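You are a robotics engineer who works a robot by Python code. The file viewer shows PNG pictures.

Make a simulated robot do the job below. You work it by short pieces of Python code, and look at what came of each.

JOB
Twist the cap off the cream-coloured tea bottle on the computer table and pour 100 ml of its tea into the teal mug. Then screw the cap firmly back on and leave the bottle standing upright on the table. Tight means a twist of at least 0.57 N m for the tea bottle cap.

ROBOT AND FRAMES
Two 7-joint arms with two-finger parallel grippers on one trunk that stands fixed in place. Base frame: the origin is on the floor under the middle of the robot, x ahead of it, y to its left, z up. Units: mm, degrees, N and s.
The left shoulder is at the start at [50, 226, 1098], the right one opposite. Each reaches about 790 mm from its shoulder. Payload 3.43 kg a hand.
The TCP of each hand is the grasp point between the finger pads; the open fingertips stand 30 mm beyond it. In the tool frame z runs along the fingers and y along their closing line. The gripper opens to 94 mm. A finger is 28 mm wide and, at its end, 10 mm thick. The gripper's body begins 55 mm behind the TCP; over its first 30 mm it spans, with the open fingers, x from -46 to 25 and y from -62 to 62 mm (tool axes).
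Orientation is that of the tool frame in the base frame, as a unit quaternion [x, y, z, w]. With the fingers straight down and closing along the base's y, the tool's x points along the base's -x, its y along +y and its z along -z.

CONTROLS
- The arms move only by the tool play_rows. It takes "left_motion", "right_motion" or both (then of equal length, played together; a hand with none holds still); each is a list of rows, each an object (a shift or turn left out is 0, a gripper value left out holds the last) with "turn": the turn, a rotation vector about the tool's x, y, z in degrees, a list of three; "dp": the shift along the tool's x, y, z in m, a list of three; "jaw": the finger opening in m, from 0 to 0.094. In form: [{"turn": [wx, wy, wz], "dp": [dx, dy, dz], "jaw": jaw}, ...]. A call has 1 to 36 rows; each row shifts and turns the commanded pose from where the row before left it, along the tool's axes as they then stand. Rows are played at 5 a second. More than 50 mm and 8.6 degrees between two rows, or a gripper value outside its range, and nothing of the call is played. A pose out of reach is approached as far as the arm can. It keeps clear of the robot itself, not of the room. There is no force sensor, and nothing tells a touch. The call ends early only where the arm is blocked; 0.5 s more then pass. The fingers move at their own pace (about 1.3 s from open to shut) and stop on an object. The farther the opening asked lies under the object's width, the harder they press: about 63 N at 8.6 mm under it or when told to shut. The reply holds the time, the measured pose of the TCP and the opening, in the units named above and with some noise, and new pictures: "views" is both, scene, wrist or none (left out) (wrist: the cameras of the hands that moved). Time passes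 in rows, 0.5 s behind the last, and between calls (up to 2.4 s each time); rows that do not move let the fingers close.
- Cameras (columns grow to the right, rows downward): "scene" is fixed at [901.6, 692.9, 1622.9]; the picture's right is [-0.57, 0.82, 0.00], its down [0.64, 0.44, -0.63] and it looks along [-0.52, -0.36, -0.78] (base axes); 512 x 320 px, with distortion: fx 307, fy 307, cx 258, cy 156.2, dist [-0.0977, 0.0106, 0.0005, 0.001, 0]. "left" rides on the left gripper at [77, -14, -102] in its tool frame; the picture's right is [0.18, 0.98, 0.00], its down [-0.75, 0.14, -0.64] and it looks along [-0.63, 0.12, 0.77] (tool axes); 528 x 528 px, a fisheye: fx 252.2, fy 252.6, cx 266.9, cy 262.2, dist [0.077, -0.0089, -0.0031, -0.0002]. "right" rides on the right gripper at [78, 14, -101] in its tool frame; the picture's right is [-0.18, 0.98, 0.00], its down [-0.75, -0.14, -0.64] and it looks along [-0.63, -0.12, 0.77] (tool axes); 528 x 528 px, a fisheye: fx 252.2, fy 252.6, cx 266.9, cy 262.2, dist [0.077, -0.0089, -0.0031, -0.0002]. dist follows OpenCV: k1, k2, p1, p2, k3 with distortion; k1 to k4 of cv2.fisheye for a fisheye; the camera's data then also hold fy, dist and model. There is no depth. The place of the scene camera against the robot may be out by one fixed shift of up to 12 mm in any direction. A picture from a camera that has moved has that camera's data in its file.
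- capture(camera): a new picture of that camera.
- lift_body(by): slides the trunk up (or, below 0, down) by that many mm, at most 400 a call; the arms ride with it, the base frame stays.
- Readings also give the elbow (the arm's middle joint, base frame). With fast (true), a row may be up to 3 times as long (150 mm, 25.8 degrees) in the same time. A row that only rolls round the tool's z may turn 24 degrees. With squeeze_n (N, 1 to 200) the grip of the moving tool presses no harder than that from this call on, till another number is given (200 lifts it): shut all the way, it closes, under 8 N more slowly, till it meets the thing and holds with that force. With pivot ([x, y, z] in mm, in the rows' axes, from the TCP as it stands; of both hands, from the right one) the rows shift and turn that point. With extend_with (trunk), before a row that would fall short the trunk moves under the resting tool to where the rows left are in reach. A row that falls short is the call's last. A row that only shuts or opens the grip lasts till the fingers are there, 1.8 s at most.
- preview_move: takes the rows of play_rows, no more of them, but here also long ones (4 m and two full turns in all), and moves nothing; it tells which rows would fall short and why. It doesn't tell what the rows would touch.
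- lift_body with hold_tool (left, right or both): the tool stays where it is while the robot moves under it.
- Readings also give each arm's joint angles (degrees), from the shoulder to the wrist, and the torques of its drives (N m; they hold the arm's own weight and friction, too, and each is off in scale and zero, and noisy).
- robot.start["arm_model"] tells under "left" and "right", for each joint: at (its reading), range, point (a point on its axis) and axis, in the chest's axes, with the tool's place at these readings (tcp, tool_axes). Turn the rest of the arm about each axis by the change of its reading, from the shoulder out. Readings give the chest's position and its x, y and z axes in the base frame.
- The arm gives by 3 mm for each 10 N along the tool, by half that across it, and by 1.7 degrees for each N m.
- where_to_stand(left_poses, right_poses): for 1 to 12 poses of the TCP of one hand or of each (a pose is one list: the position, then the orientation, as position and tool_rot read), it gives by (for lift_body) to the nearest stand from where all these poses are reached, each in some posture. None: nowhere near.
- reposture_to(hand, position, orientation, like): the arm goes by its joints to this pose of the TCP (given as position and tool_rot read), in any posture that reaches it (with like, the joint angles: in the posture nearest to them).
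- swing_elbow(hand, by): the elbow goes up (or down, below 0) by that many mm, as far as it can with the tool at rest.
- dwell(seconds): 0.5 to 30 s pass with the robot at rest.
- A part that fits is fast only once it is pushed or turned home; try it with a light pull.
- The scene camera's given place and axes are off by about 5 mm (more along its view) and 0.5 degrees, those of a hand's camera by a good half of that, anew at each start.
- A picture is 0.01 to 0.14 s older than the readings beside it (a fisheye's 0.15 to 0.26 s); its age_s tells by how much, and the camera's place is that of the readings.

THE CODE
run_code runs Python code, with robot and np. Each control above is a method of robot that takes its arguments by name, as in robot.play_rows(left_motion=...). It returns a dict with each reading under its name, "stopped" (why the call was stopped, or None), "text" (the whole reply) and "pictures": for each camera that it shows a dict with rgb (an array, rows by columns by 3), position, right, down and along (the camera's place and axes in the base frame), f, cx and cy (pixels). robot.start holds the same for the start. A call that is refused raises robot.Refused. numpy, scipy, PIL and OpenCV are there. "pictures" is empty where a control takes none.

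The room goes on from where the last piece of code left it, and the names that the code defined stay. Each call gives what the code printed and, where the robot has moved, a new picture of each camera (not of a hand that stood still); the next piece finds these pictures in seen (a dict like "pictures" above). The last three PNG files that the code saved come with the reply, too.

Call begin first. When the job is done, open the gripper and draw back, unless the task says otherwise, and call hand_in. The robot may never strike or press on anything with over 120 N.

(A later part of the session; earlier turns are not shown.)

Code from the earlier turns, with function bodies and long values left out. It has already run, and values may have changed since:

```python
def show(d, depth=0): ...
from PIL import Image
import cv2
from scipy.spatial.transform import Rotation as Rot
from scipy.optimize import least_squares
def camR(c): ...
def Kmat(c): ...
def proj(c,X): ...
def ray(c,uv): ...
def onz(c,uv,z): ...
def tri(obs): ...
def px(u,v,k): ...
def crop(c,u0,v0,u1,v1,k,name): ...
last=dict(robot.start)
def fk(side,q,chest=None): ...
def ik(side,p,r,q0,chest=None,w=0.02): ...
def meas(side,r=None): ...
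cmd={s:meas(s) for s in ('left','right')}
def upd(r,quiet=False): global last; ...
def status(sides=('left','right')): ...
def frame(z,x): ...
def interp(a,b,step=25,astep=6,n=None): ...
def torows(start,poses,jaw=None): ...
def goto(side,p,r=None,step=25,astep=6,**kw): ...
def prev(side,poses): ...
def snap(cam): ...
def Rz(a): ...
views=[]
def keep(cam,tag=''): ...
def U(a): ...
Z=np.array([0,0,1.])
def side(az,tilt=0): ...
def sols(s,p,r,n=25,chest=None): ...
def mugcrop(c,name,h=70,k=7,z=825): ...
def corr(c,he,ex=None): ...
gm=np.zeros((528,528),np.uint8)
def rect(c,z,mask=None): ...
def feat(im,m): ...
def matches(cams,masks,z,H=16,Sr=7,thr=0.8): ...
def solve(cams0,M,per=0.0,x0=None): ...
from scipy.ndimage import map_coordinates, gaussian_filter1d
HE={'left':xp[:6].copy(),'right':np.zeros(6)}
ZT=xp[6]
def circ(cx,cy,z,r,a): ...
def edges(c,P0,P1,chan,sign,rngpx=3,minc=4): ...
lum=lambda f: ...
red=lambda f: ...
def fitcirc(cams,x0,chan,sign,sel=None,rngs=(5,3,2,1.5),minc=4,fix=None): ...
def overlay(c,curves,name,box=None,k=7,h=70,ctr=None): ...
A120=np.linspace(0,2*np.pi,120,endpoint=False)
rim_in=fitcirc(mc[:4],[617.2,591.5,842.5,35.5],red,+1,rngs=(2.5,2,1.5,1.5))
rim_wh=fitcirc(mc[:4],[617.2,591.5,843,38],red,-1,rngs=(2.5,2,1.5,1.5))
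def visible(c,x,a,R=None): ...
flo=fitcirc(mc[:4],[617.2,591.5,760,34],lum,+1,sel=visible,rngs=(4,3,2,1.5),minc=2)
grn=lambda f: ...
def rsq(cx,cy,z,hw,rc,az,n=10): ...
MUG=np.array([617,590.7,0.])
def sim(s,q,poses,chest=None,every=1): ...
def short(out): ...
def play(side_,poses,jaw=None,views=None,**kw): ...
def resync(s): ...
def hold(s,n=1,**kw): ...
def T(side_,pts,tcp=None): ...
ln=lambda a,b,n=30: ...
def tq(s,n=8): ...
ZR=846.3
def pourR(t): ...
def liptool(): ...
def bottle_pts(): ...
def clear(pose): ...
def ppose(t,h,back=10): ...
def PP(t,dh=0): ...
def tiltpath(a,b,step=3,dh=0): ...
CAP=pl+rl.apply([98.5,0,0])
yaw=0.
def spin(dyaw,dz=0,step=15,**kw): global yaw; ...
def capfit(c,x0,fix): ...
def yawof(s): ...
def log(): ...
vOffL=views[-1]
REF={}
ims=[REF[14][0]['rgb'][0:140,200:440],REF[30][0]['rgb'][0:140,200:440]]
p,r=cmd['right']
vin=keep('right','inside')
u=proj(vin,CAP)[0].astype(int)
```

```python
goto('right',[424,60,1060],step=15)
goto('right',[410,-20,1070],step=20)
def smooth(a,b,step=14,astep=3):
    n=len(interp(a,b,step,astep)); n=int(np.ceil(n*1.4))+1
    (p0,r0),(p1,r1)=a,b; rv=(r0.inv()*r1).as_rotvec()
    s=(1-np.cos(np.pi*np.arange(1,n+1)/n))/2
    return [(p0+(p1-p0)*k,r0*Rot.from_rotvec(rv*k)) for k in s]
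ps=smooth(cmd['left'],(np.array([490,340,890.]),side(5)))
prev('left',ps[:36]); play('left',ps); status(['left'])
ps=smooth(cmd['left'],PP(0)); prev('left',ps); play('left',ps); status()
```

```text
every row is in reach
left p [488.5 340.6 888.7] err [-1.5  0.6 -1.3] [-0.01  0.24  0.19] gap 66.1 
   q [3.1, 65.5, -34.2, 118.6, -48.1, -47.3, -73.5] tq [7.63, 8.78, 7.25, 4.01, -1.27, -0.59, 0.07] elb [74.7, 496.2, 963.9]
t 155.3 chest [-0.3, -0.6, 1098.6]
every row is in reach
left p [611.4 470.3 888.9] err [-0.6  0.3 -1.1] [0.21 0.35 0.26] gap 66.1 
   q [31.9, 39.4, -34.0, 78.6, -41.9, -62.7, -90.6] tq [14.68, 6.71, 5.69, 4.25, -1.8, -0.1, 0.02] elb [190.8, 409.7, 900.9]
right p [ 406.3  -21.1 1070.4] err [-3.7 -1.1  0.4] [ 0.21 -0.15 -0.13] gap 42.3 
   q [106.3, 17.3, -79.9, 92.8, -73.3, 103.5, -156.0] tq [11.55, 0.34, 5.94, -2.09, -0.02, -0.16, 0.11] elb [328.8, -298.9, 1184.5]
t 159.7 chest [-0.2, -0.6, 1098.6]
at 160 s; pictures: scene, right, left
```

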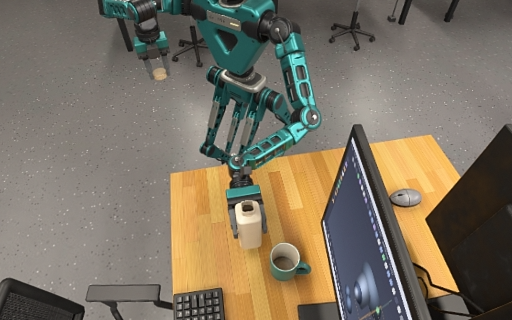

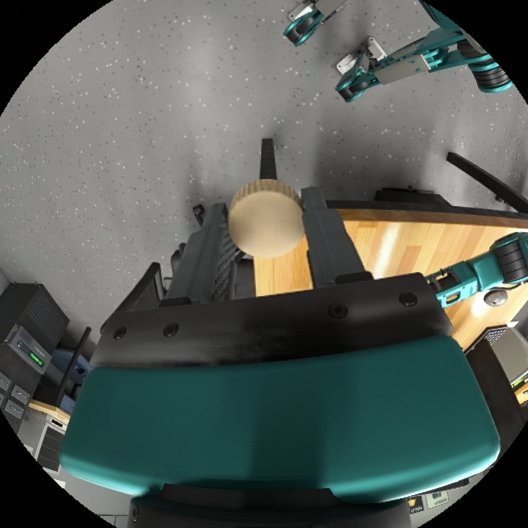

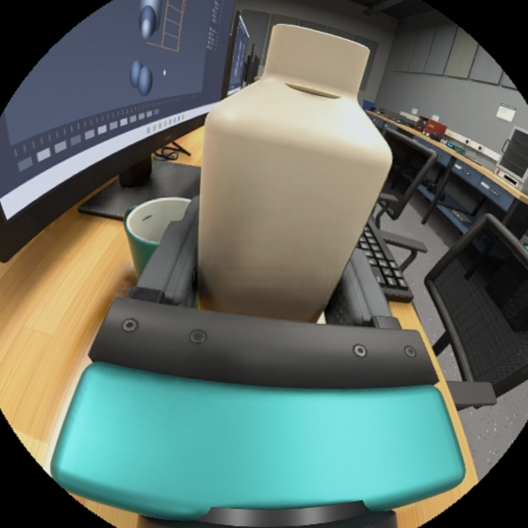

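```python
def capac(t,R=32.5,rn=15.5,x0=-92,xs=64,xn=78,xt=95.5):
    xx=np.arange(x0,xt,0.1); r=np.interp(xx,[x0,xs,xn,xt],[R,R,rn,rn]); th=np.radians(t)
    # liquid lies where s*sin - (x-xt)*cos >= rn*sin
    s=rn+(xx-xt)/np.tan(th); u=np.clip(s/r,-1,1)
    return (r*r*(np.arccos(u)-u*np.sqrt(1-u*u))).sum()*0.1/1000
print({t:round(capac(t)) for t in list(range(20,60,10))+list(range(60,95,2))})
TL=0
def tilt(t,step=2.5,dh=2):
    global TL
    out=play('left',tiltpath(TL,t,step,dh)); TL=t; return out
def mtilt(): 
    x=meas('left')[1].apply([1,0,0]); return np.degrees(np.arccos(x[2]))
def lipw(): p,r=meas('left'); return p+r.apply(liptool())
PV=[]
def look(tag):
    c=snap('left'); c['tcp']=meas('left'); s=snap('scene'); c['t']=last['t']; c['tilt']=mtilt(); PV.append((tag,c,s))
    print(tag,'t',last['t'],'tilt %.2f'%mtilt(),'lip-mug',lipw()-MUG-Z*ZR,'tq',last['left_joint torques'][3:])
    a=cv2.resize(c['rgb'][0:200,80:330],None,fx=3,fy=3,interpolation=cv2.INTER_CUBIC)
    b=cv2.resize(s['rgb'][215:290,250:320],None,fx=8,fy=8,interpolation=cv2.INTER_CUBIC)
    return np.hstack([a,b])
def sheet(ims,name='a.png',cols=1,scale=1):
    while len(ims)%cols: ims=ims+[np.zeros_like(ims[0])]
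    im=np.vstack([np.hstack(ims[i:i+cols]) for i in range(0,len(ims),cols)])
    if scale!=1: im=cv2.resize(im,None,fx=scale,fy=scale,interpolation=cv2.INTER_AREA)
    Image.fromarray(im).save(name)
tilt(40); i1=look('40'); tilt(46,1.5); i2=look('46'); sheet([i1,i2])
```

```text
{20: 553, 30: 551, 40: 543, 50: 527, 60: 500, 62: 492, 64: 483, 66: 472, 68: 460, 70: 445, 72: 427, 74: 404, 76: 375, 78: 340, 80: 303, 82: 264, 84: 224, 86: 185, 88: 147, 90: 111, 92: 79, 94: 50}
40 t 163.3 tilt 39.77 lip-mug [ -3.14 -15.42  94.58] tq [4.75, -1.13, 0.94, 0.04]
46 t 164.3 tilt 46.15 lip-mug [ -2.66 -11.79  74.23] tq [5.23, -1.04, 1.06, 0.11]
at 164 s; pictures: scene, left, a.png
```

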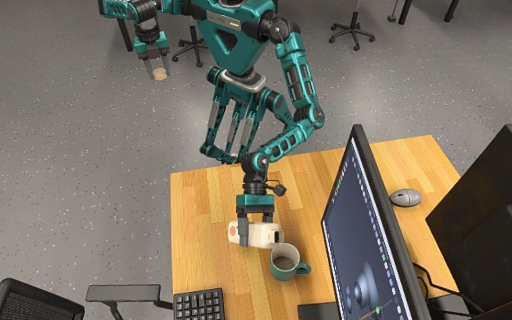

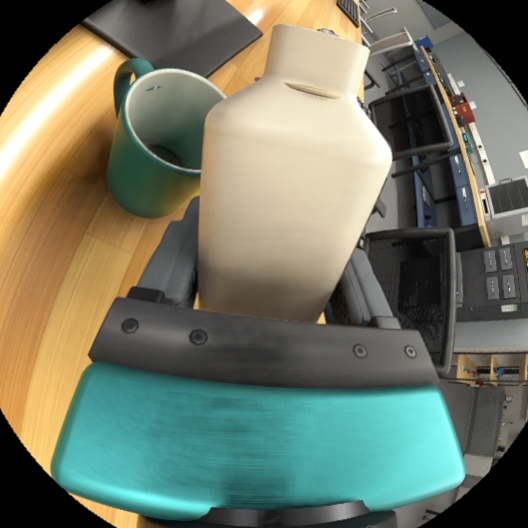

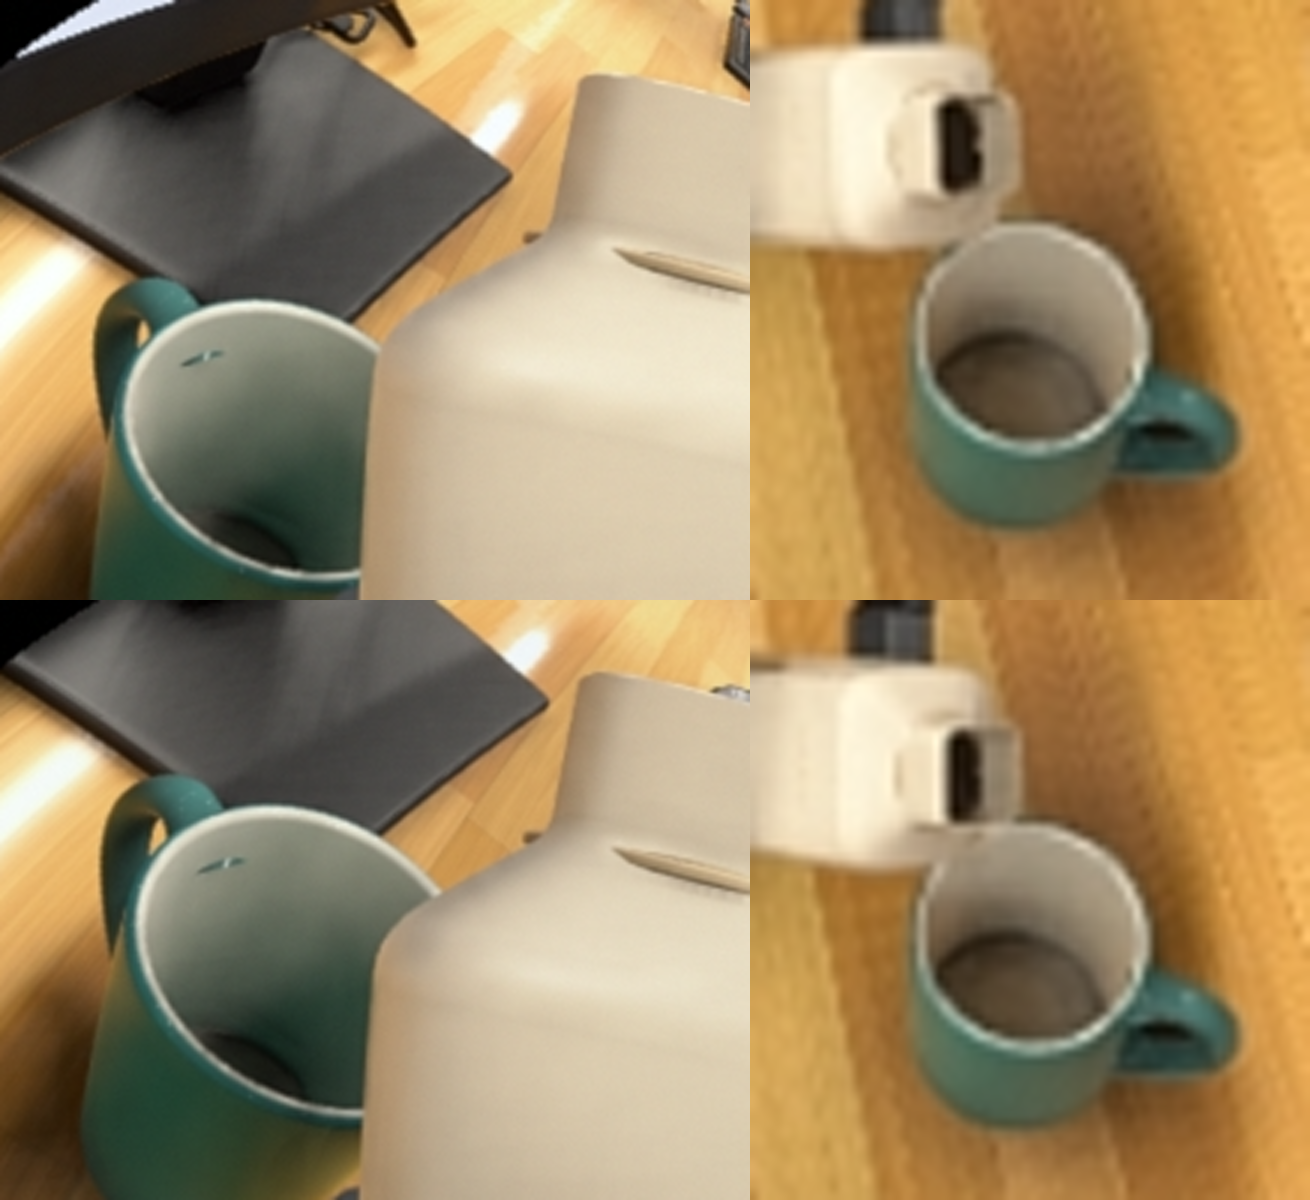

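```python
tilt(56,1.5); i1=look('56'); tilt(63,1.0); i2=look('63'); sheet([i1,i2])
```

```text
56 t 166.3 tilt 56.08 lip-mug [ -1.59 -14.36  55.63] tq [5.37, -0.88, 1.38, 0.12]
63 t 168.0 tilt 62.82 lip-mug [ -0.11 -13.56  50.02] tq [4.89, -0.51, 1.32, 0.05]
at 168 s; pictures: scene, left, a.png
```

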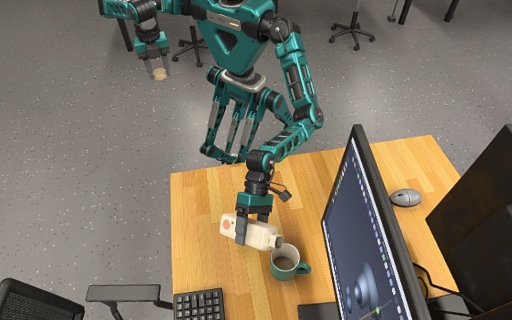

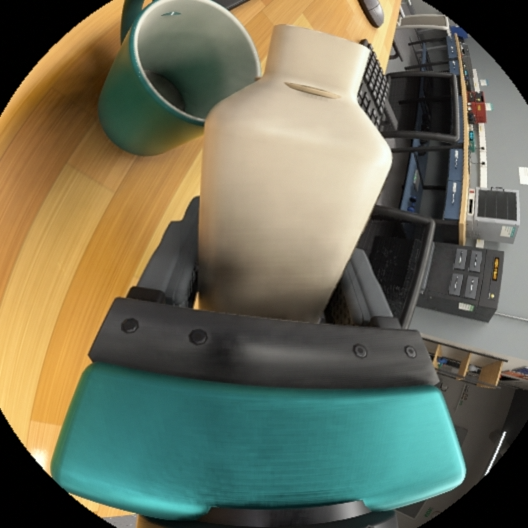

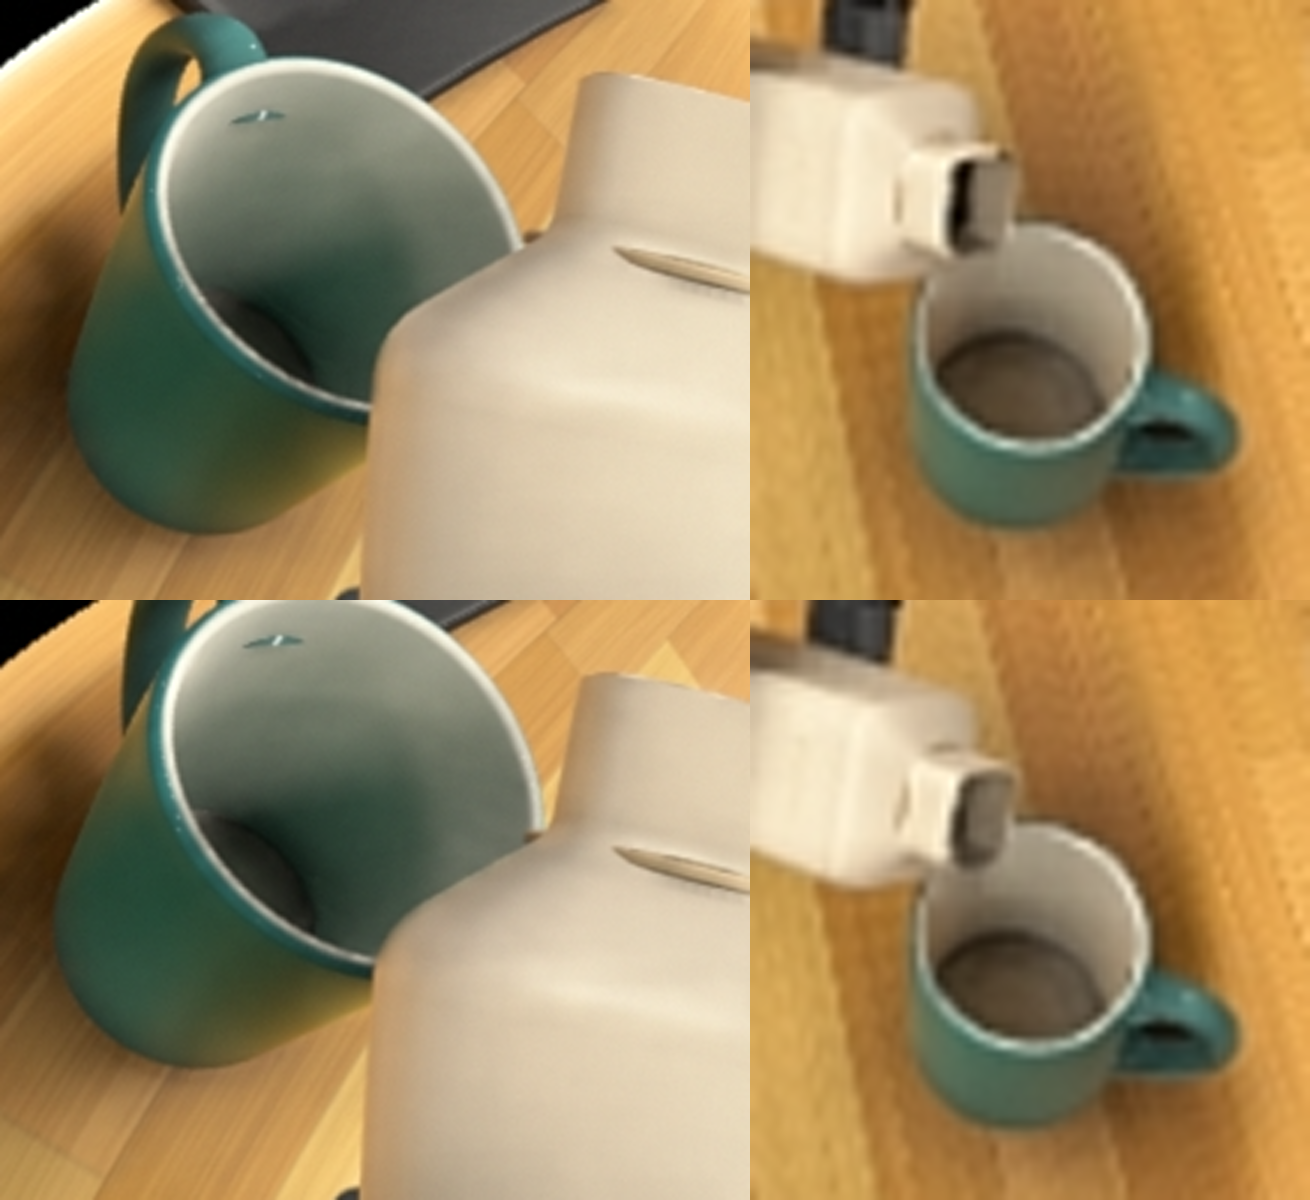

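```python
tilt(67,1.0); i1=look('67'); tilt(70,0.8); i2=look('70'); sheet([i1,i2])
```

```text
67 t 169.3 tilt 66.79 lip-mug [ -2.13 -12.21  45.04] tq [5.08, -0.5, 1.27, 0.07]
70 t 170.5 tilt 70.17 lip-mug [ -1.33 -14.29  43.88] tq [5.03, -0.37, 1.4, 0.08]
at 171 s; pictures: scene, left, a.png
```

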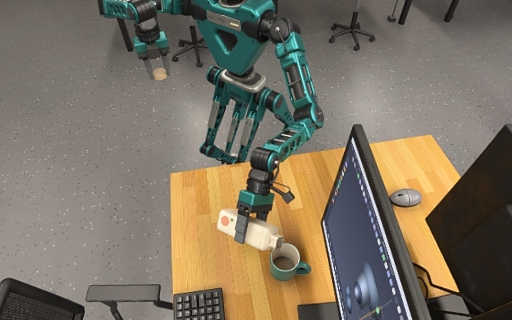

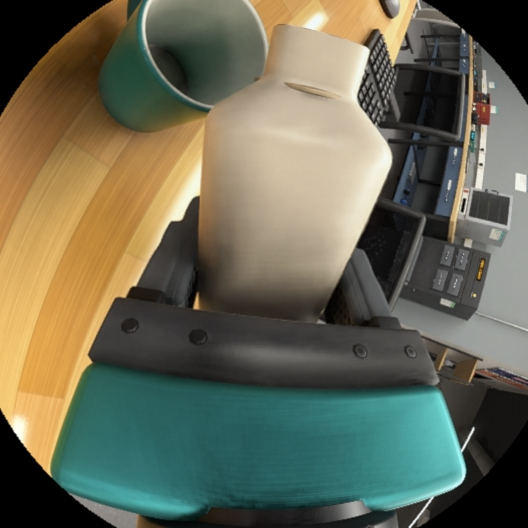

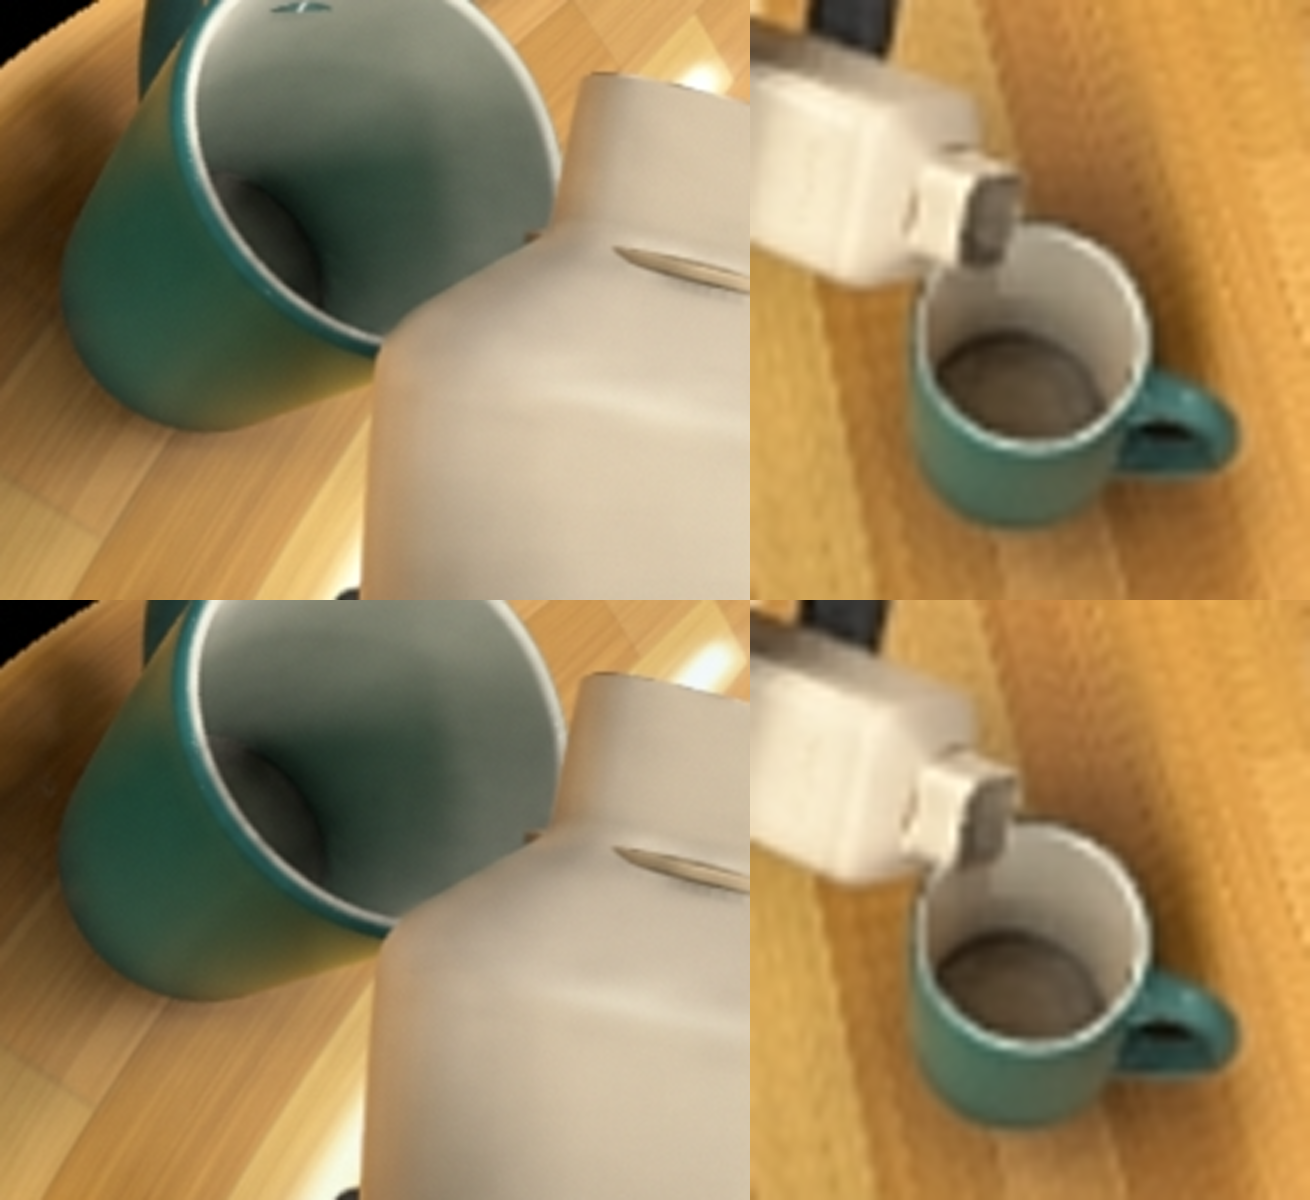

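```python
tilt(72,0.7); i1=look('72'); tilt(74,0.7); i2=look('74'); sheet([i1,i2])
```

```text
72 t 171.9 tilt 72.00 lip-mug [ -1.75 -13.51  40.87] tq [5.54, -0.38, 1.31, 0.12]
74 t 173.2 tilt 74.18 lip-mug [ -1.87 -11.98  41.27] tq [4.99, -0.2, 1.51, 0.05]
at 173 s; pictures: scene, left, a.png
```

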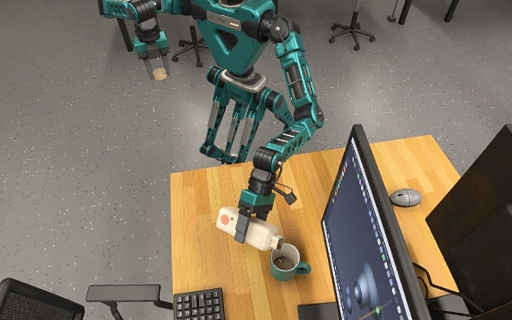

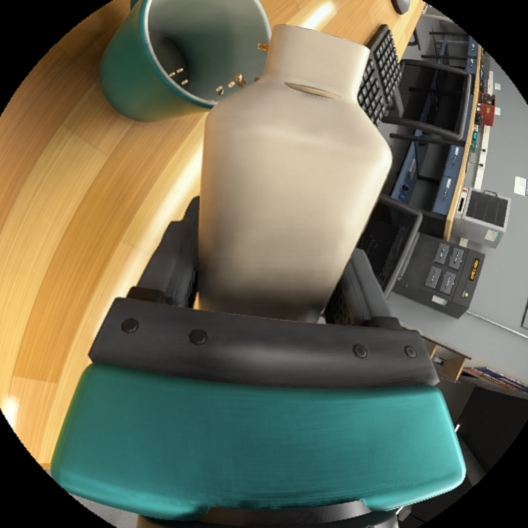

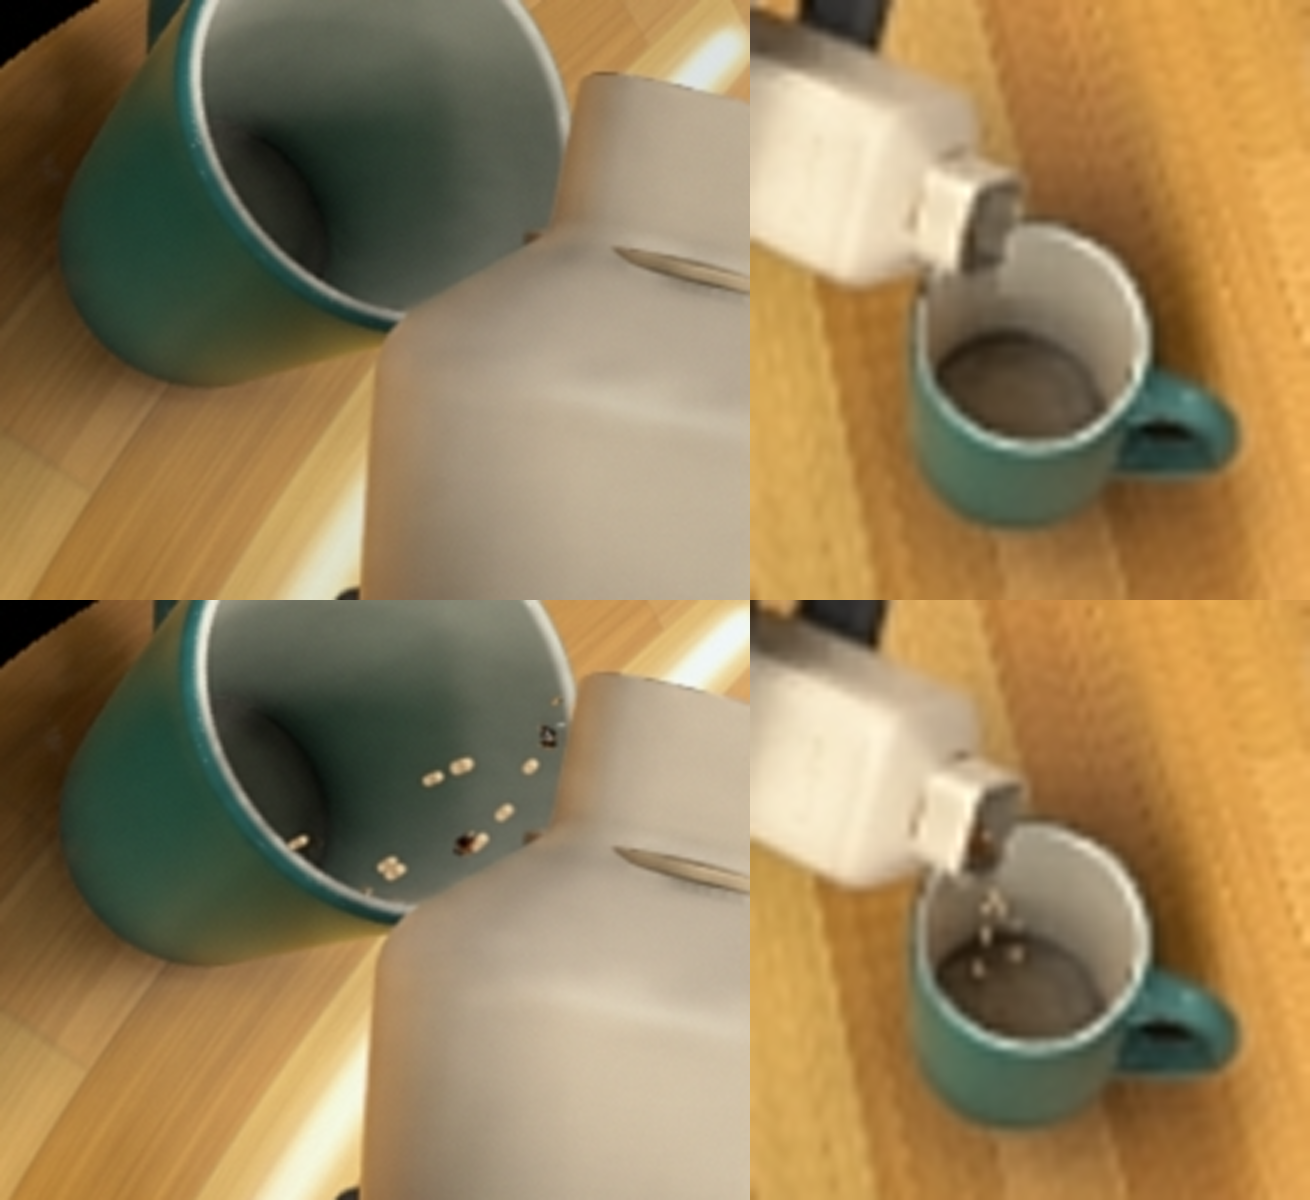

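```python
i0=look('74b')
OFFS=np.array([1.5,8,1.0])
PP0=PP
def PP(t,dh=0):
    p,r=PP0(t,dh); return (p+OFFS*np.clip((t-50)/15,0,1),r)
print(clear(PP(74,2)),clear(PP(80,2)))
play('left',smooth(cmd['left'],PP(74.3,2),step=2)); TL=74.3; i1=look('74.3')
tilt(75.5,0.4); i2=look('75.5'); upd(robot.dwell(seconds=2)); i3=look('75.5+2'); sheet([i0,i1,i2,i3],cols=2,scale=0.65)
```

```text
74b t 173.2 tilt 74.18 lip-mug [ -1.87 -11.98  41.27] tq [4.99, -0.2, 1.51, 0.05]
(np.float64(10.069255474969362), np.float64(64.30191633308118)) (np.float64(11.025628472270876), np.float64(79.7030130816679))
74.3 t 177.8 tilt 74.18 lip-mug [ 0.13 -7.68 42.07] tq [5.02, -0.16, 1.48, 0.04]
75.5 t 179.2 tilt 75.53 lip-mug [ 0.71 -4.69 40.86] tq [5.22, -0.29, 1.45, 0.11]
75.5+2 t 181.4 tilt 75.72 lip-mug [ 0.59 -4.77 40.24] tq [5.31, -0.21, 1.41, 0.08]
at 182 s; pictures: scene, left, a.png
```

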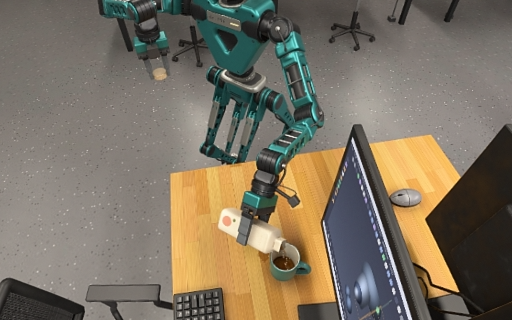

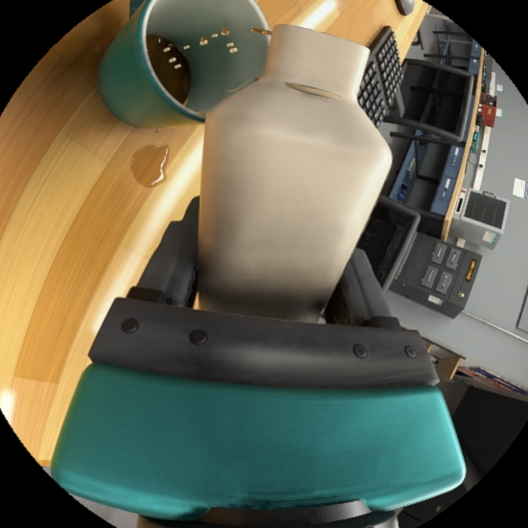

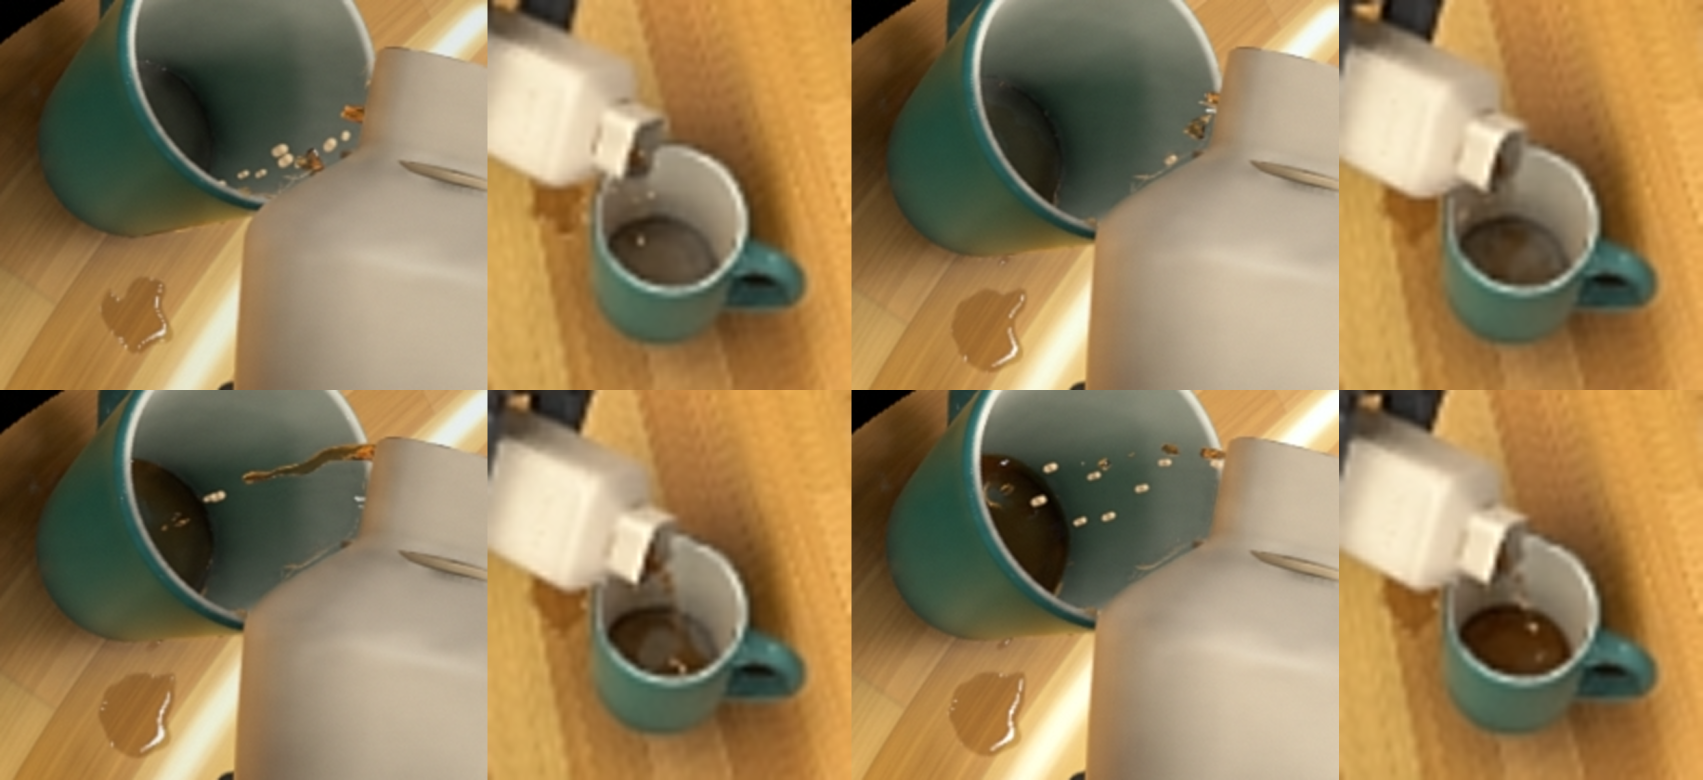

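```python
OFFS=np.array([1.5,21,1.0])
play('left',interp(cmd['left'],PP(70,2),n=3)); TL=70
i0=look('back70'); upd(robot.dwell(seconds=2)); i1=look('back70+2'); sheet([i0,i1])
print(clear(PP(70,2)))
c=corr(PV[-2][1],HE['left'])
c=corr(PV[-3][1],HE['left']); print('puddle',onz(c,[[150,165],[131,165],[168,165],[150,145],[150,186]],ZT)-MUG)
```

```text
back70 t 185.2 tilt 70.03 lip-mug [ 0.07  7.77 43.12] tq [5.38, -0.34, 1.32, 0.11]
back70+2 t 187.4 tilt 70.06 lip-mug [-0.16  7.68 43.06] tq [5.11, -0.32, 1.39, 0.08]
(np.float64(4.666092674926994), np.float64(54.474957555797346))
puddle [[ -2.3  -65.73 751.18]
 [-18.12 -62.82 751.18]
 [ 13.71 -68.45 751.18]
 [ -0.2  -49.77 751.18]
 [ -4.91 -82.78 751.18]]
at 187 s; pictures: scene, left, a.png
```

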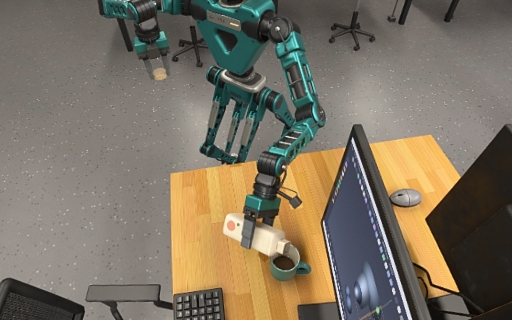

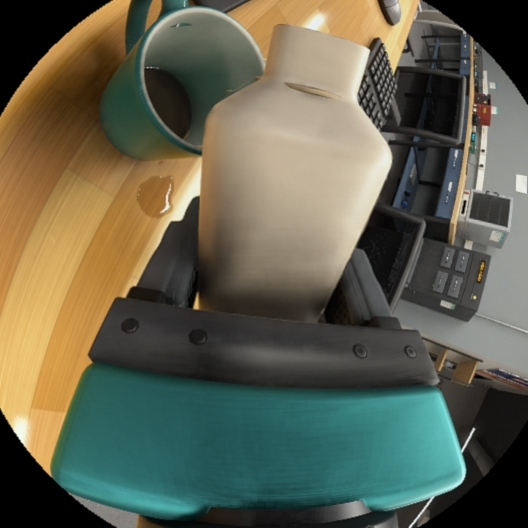

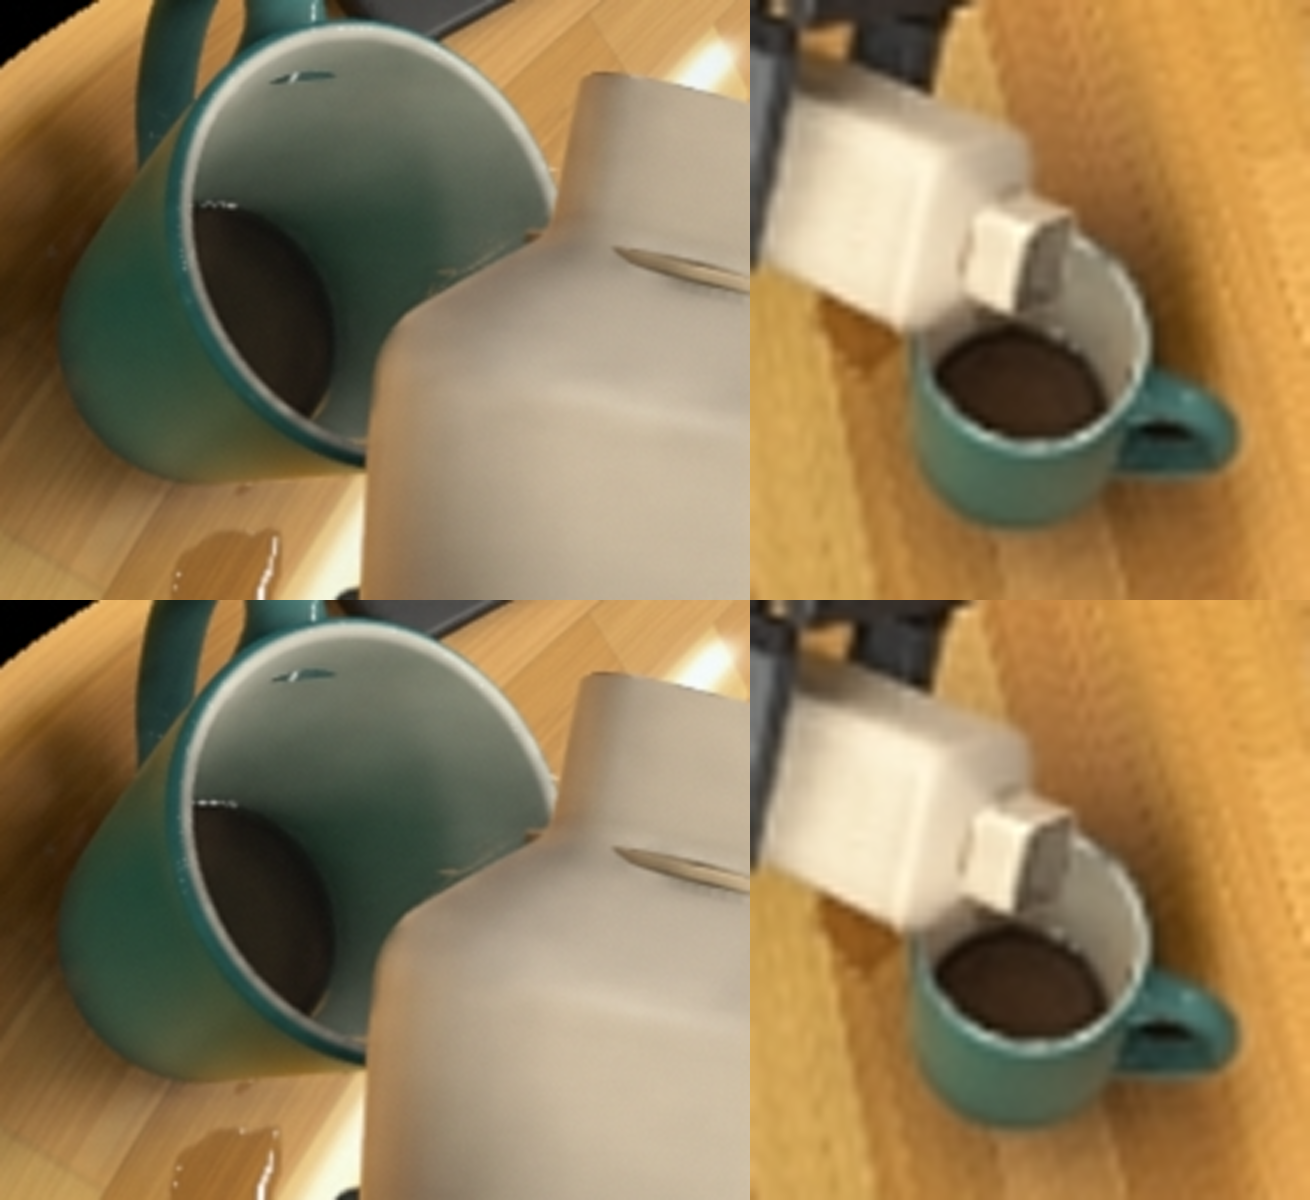

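```python
ZF=758.0
def rad(z): return flo[3]+(z-flo[2])*(rim_in[3]-flo[3])/(rim_in[2]-flo[2])
def vol(z,zf=None):
    zf=ZF if zf is None else zf; zz=np.linspace(zf,z,50); return np.trapezoid(np.pi*rad(zz)**2,zz)/1000
bm=np.full((528,528),255,np.uint8)
cv2.fillPoly(bm,[np.array([(270,20),(372,38),(368,100),(397,150),(340,330),(194,330),(200,125),(210,100),(257,74)])],0); bm&=gm; bm[:4]=0
def inmask(c,X):
    u=np.round(proj(c,X)).astype(int); ok=(u>=0).all(1)&(u<528).all(1); o=np.zeros(len(X),bool); o[ok]=bm[u[ok,1],u[ok,0]]>0; return o
A240=np.linspace(0,2*np.pi,240,endpoint=False)
def align(c0,mask=True):
    c=corr(c0,HE['left']); x=np.zeros(6)
    for rg in (3,2,1.3):
        cc=corr(c0,HE['left'],x); E=[]
        for ci,sg in ((rim_in,1),(rim_wh,-1)):
            Pq=circ(*ci,A240); e,n,ok,val=edges(cc,Pq,circ(ci[0],ci[1],ci[2],ci[3]+1,A240),red,sg,rg,4)
            if mask: ok&=inmask(cc,Pq)
            E.append((Pq[ok],e[ok],n[ok]))
        def f(y):
            cc=corr(c0,HE['left'],y)
            return np.r_[np.concatenate([((proj(cc,Pq)-e)*n).sum(1) for Pq,e,n in E]),y[:3]/1.0*1.5,y[3:]/0.1*1.5]
        s=least_squares(f,x,loss='soft_l1',f_scale=0.5); x=s.x
    return corr(c0,HE['left'],x),x,np.median(abs(s.fun[:-6]))
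def wallprofile(c,zs=np.arange(750,815,0.25),mask=True):
    G=np.full((len(zs),len(A240),3),np.nan); f=c['rgb'].astype(float)
    for i,z in enumerate(zs):
        x=[rim_in[0],rim_in[1],z,rad(z)]; Pq=circ(*x,A240); ok=visible(c,x,A240)
        if mask: ok&=inmask(c,Pq)
        u=proj(c,Pq)
        for k in range(3): G[i,ok,k]=map_coordinates(f[...,k],[u[ok,1],u[ok,0]],order=1)
    return zs,G
def level(c0,z0=None,mask=True,name=None):
    c,x,m=align(c0,mask); zs,G=wallprofile(c,mask=mask)
    L=np.log(G[...,1]+G[...,2]+10); D=(np.roll(L,-3,0)-np.roll(L,3,0)); D[:3]=np.nan; D[-3:]=np.nan
    cnt=np.isfinite(D).sum(1); sc=np.where(cnt>20,np.nansum(D,1)/np.maximum(cnt,1),0); zb=zs[sc.argmax()]
    w=abs(zs-zb)<=4; col=np.isfinite(D[w]).all(0)
    # linear-intensity edge per column
    Li=G[...,1]+G[...,2]; Dl=np.roll(Li,-3,0)-np.roll(Li,3,0)
    zc=zs[w][np.nan_to_num(Dl[w][:,col]).argmax(0)]
    print('align',x,m.round(2),'log edge z',zb,'cols',col.sum(),'lin z %.2f +- %.2f'%(np.median(zc),zc.std()),'vol %.1f'%vol(np.median(zc)))
    if name:
        un=np.nan_to_num(G[::-1]); un=np.clip(un*255/np.nanpercentile(G,98),0,255).astype(np.uint8); un=cv2.resize(un,None,fx=6,fy=2,interpolation=cv2.INTER_NEAREST)
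        for z in range(750,815,5): y=int((zs[-1]-z)*8); cv2.line(un,(0,y),(25,y),(255,0,0),1); cv2.putText(un,str(z),(28,y+4),0,0.4,(255,255,0),1)
        Image.fromarray(un).save(name)
    return np.median(zc),c
print('empty, same kind of view'); level(PV[5][1],name='a.png')
z1,c=level(PV[-1][1],name='b.png')
overlay(c,[circ(*rim_in,A120),circ(rim_in[0],rim_in[1],z1,rad(z1),A120)],'c.png',box=(110,0,290,180),k=5);
```

```text
empty, same kind of view
align [-1.12  0.36  0.27  0.01  0.    0.01] 0.5 log edge z 759.5 cols 52 lin z 759.75 +- 1.46 vol 6.3
align [-0.69 -0.97 -1.32 -0.03  0.02 -0.  ] 0.33 log edge z 762.75 cols 79 lin z 763.50 +- 0.71 vol 20.0
at 187 s; pictures: a.png, b.png, c.png
```

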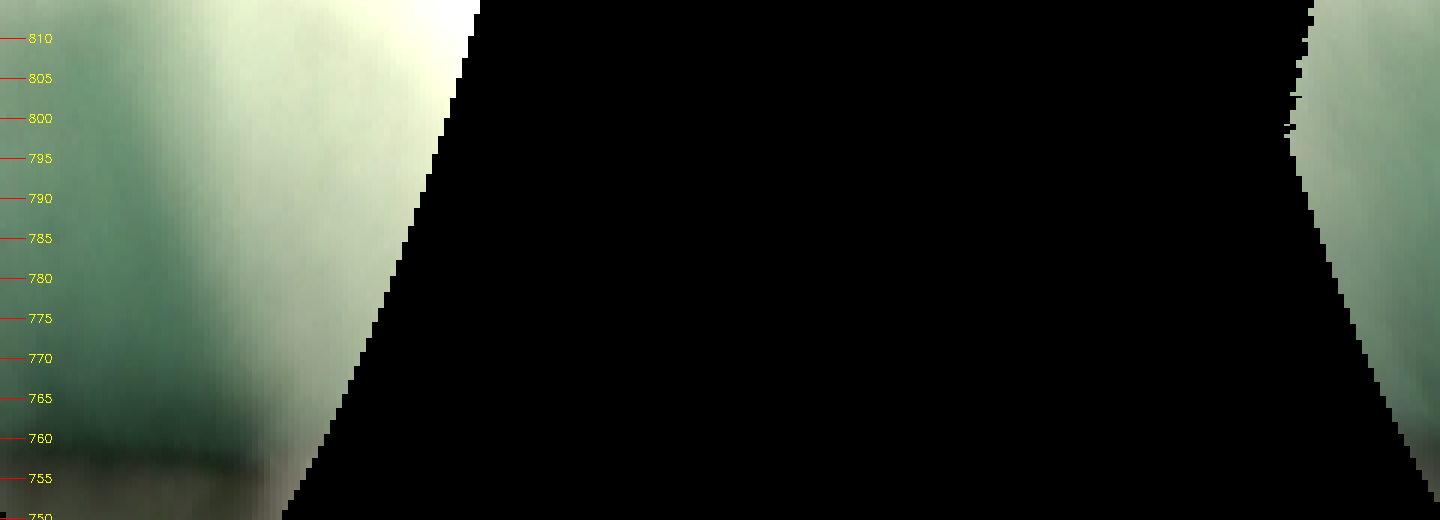

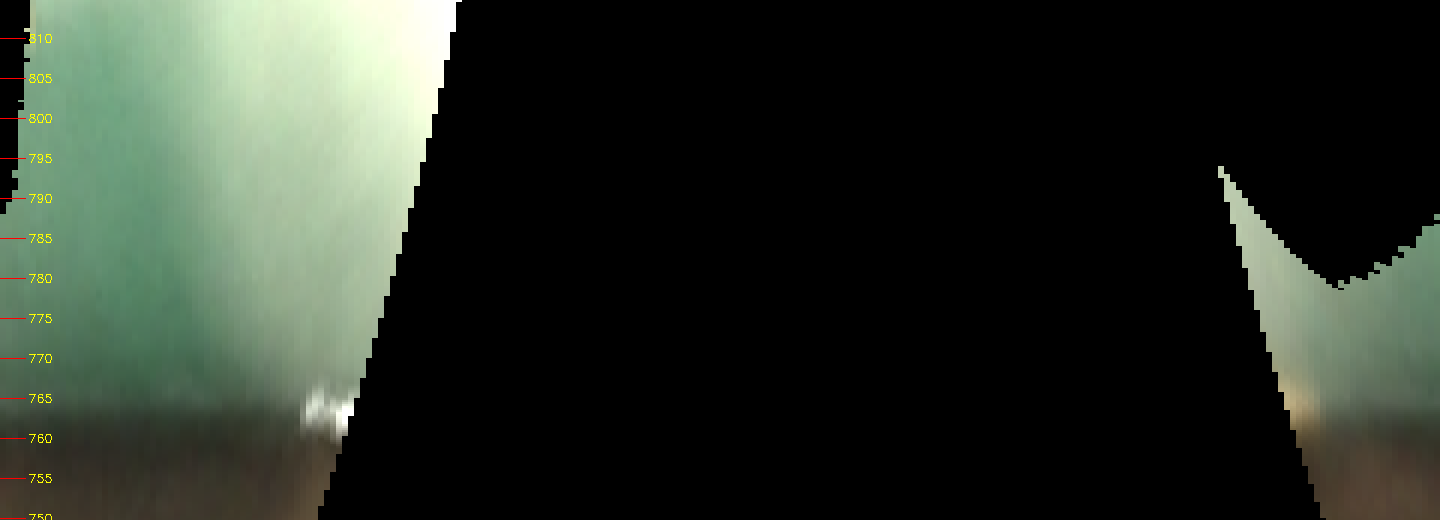

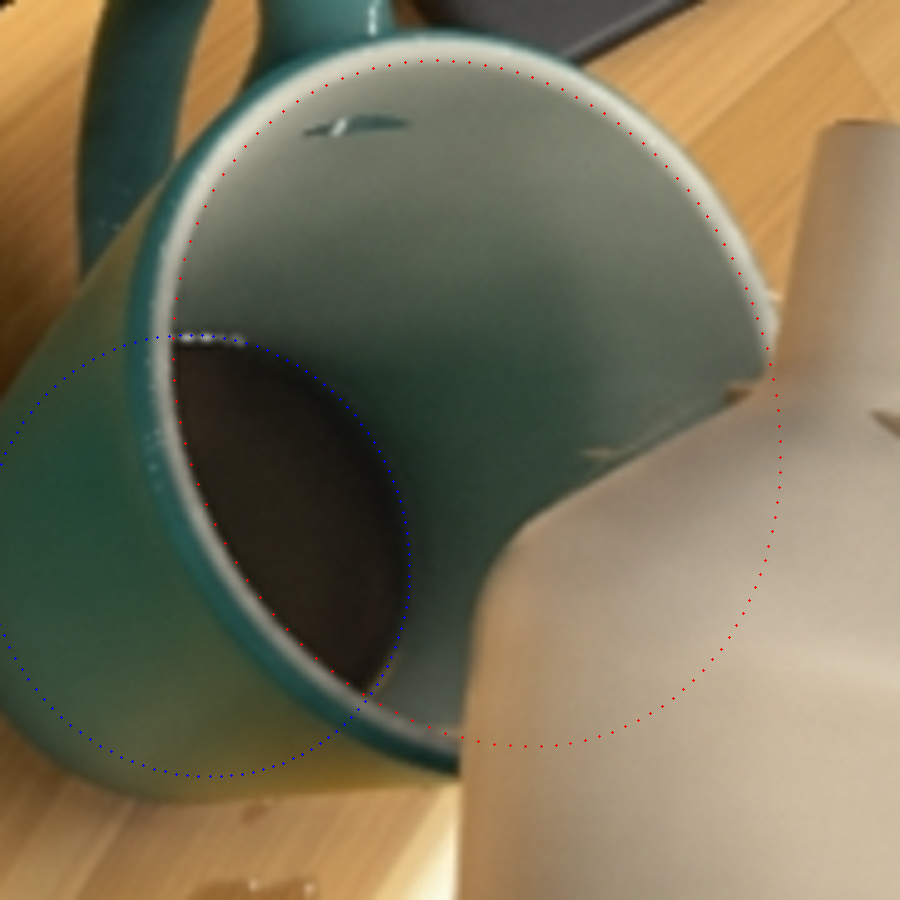

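```python
from scipy.optimize import brentq
print([(t,c['t']) for t,c,s in PV])
for k in (8,9,10,11,12,13):
    if k<len(PV): print(PV[k][0],end=' '); level(PV[k][1])
TT=np.arange(60,92,0.25); CC=np.array([capac(t) for t in TT])
def flow(V,hist,k,p=2,dt=0.01,trace=False):
    ts=np.arange(hist[0][0],hist[-1][0],dt); th=np.interp(ts,*np.array(hist).T); cp=np.interp(th,TT,CC); Q=[]
    for c_ in cp:
        h=max(V-c_,0)/9.3; q=k*h**p; V-=q*dt; Q.append(q)
    return (V,ts,np.array(Q)) if trace else V
H0=[(171.9,72),(172.3,72),(172.9,74.18),(178.2,74.18),(178.9,75.6),(184.3,75.6),(184.9,70),(186,70)]
def pulse(top,T,base=71,up=0.6,dn=0.4): return [(0,base),(up,top),(up+T,top),(up+T+dn,base),(up+T+dn+0.3,base)]
for k in (0.15,0.37,0.8,2,5):
    V0=brentq(lambda V:V-flow(V,H0,k)-22.5,380,480); V1=V0-22.5
    _,ts,Q=flow(V0,H0,k,trace=True); cum=np.cumsum(Q)*0.01
    print('k',k,'V0 %.0f'%V0,'onset %.1f'%np.interp(-V0,-CC,TT),'cum',np.interp([173.2,175.6,177.6,179,181.2],ts,cum),'Q',np.interp([173.2,175.6,177.6,179,181.2,184.2],ts,Q))
    print('   ',{(top,T):round(V1-flow(V1,pulse(top,T),k)) for top in (79,80) for T in (1,2,3)})
# puddle in the frames
ims=[]
for tag,c0,s in PV[8:]:
    c=corr(c0,HE['left']); gx,gy=np.meshgrid(np.arange(570,665,0.25),np.arange(480,575,0.25))
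    uv=proj(c,np.c_[gx.ravel(),gy.ravel(),np.full(gx.size,ZT)]).astype(np.float32).reshape(*gx.shape,2)
    im=cv2.remap(c0['rgb'],uv[...,0],uv[...,1],cv2.INTER_CUBIC); cv2.putText(im,tag,(5,20),0,0.7,(0,0,255),2); ims.append(im)
sheet(ims,cols=4)
```

```text
[('40', 163.3), ('46', 164.3), ('56', 166.3), ('63', 168.0), ('67', 169.3), ('70', 170.5), ('72', 171.9), ('74', 173.2), ('74b', 173.2), ('74.3', 177.8), ('75.5', 179.2), ('75.5+2', 181.4), ('back70', 185.2), ('back70+2', 187.4)]
74b align [-1.21  0.06  0.13 -0.    0.01  0.  ] 0.49 log edge z 757.75 cols 57 lin z 758.25 +- 1.57 vol 0.9
74.3 align [-0.34 -0.22  0.09 -0.01  0.   -0.  ] 0.5 log edge z 757.75 cols 68 lin z 757.75 +- 1.43 vol -0.9
75.5 align [-1.19 -1.01  0.   -0.01  0.01 -0.  ] 0.5 log edge z 758.5 cols 71 lin z 759.00 +- 1.58 vol 3.6
75.5+2 align [-0.42 -1.32 -0.26 -0.01  0.01 -0.  ] 0.46 log edge z 763.0 cols 76 lin z 763.25 +- 1.87 vol 19.1
back70 align [-0.61 -0.76 -1.44 -0.04  0.02 -0.  ] 0.32 log edge z 762.75 cols 79 lin z 763.50 +- 0.70 vol 20.0
back70+2 align [-0.69 -0.97 -1.32 -0.03  0.02 -0.  ] 0.33 log edge z 762.75 cols 79 lin z 763.50 +- 0.71 vol 20.0
k 0.15 V0 435 onset 71.1 cum [ 1.08  4.88  7.42  9.91 16.13] Q [1.8  1.4  1.16 3.3  2.42 1.7 ]
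    {(79, 1): 14, (79, 2): 23, (79, 3): 30, (80, 1): 21, (80, 2): 32, (80, 3): 42}
k 0.37 V0 423 onset 72.4 cum [ 0.81  4.2   6.26  8.94 16.38] Q [1.7  1.17 0.9  4.41 2.6  1.5 ]
    {(79, 1): 22, (79, 2): 33, (79, 3): 40, (80, 1): 32, (80, 2): 46, (80, 3): 55}
k 0.8 V0 415 onset 73.1 cum [ 0.66  3.53  5.11  8.23 17.  ] Q [1.55 0.93 0.66 6.08 2.62 1.22]
    {(79, 1): 31, (79, 2): 42, (79, 3): 48, (80, 1): 44, (80, 2): 58, (80, 3): 65}
k 2 V0 410 onset 73.5 cum [ 0.51  2.73  3.78  8.16 18.36] Q [1.32 0.65 0.42 9.46 2.29 0.8 ]
    {(79, 1): 41, (79, 2): 50, (79, 3): 54, (80, 1): 58, (80, 2): 68, (80, 3): 73}
k 5 V0 407 onset 73.8 cum [ 0.44  2.17  2.84  9.7  19.99] Q [ 1.18  0.44  0.25 14.12  1.57  0.43]
    {(79, 1): 50, (79, 2): 55, (79, 3): 57, (80, 1): 69, (80, 2): 74, (80, 3): 76}
at 187 s; pictures: a.png
```

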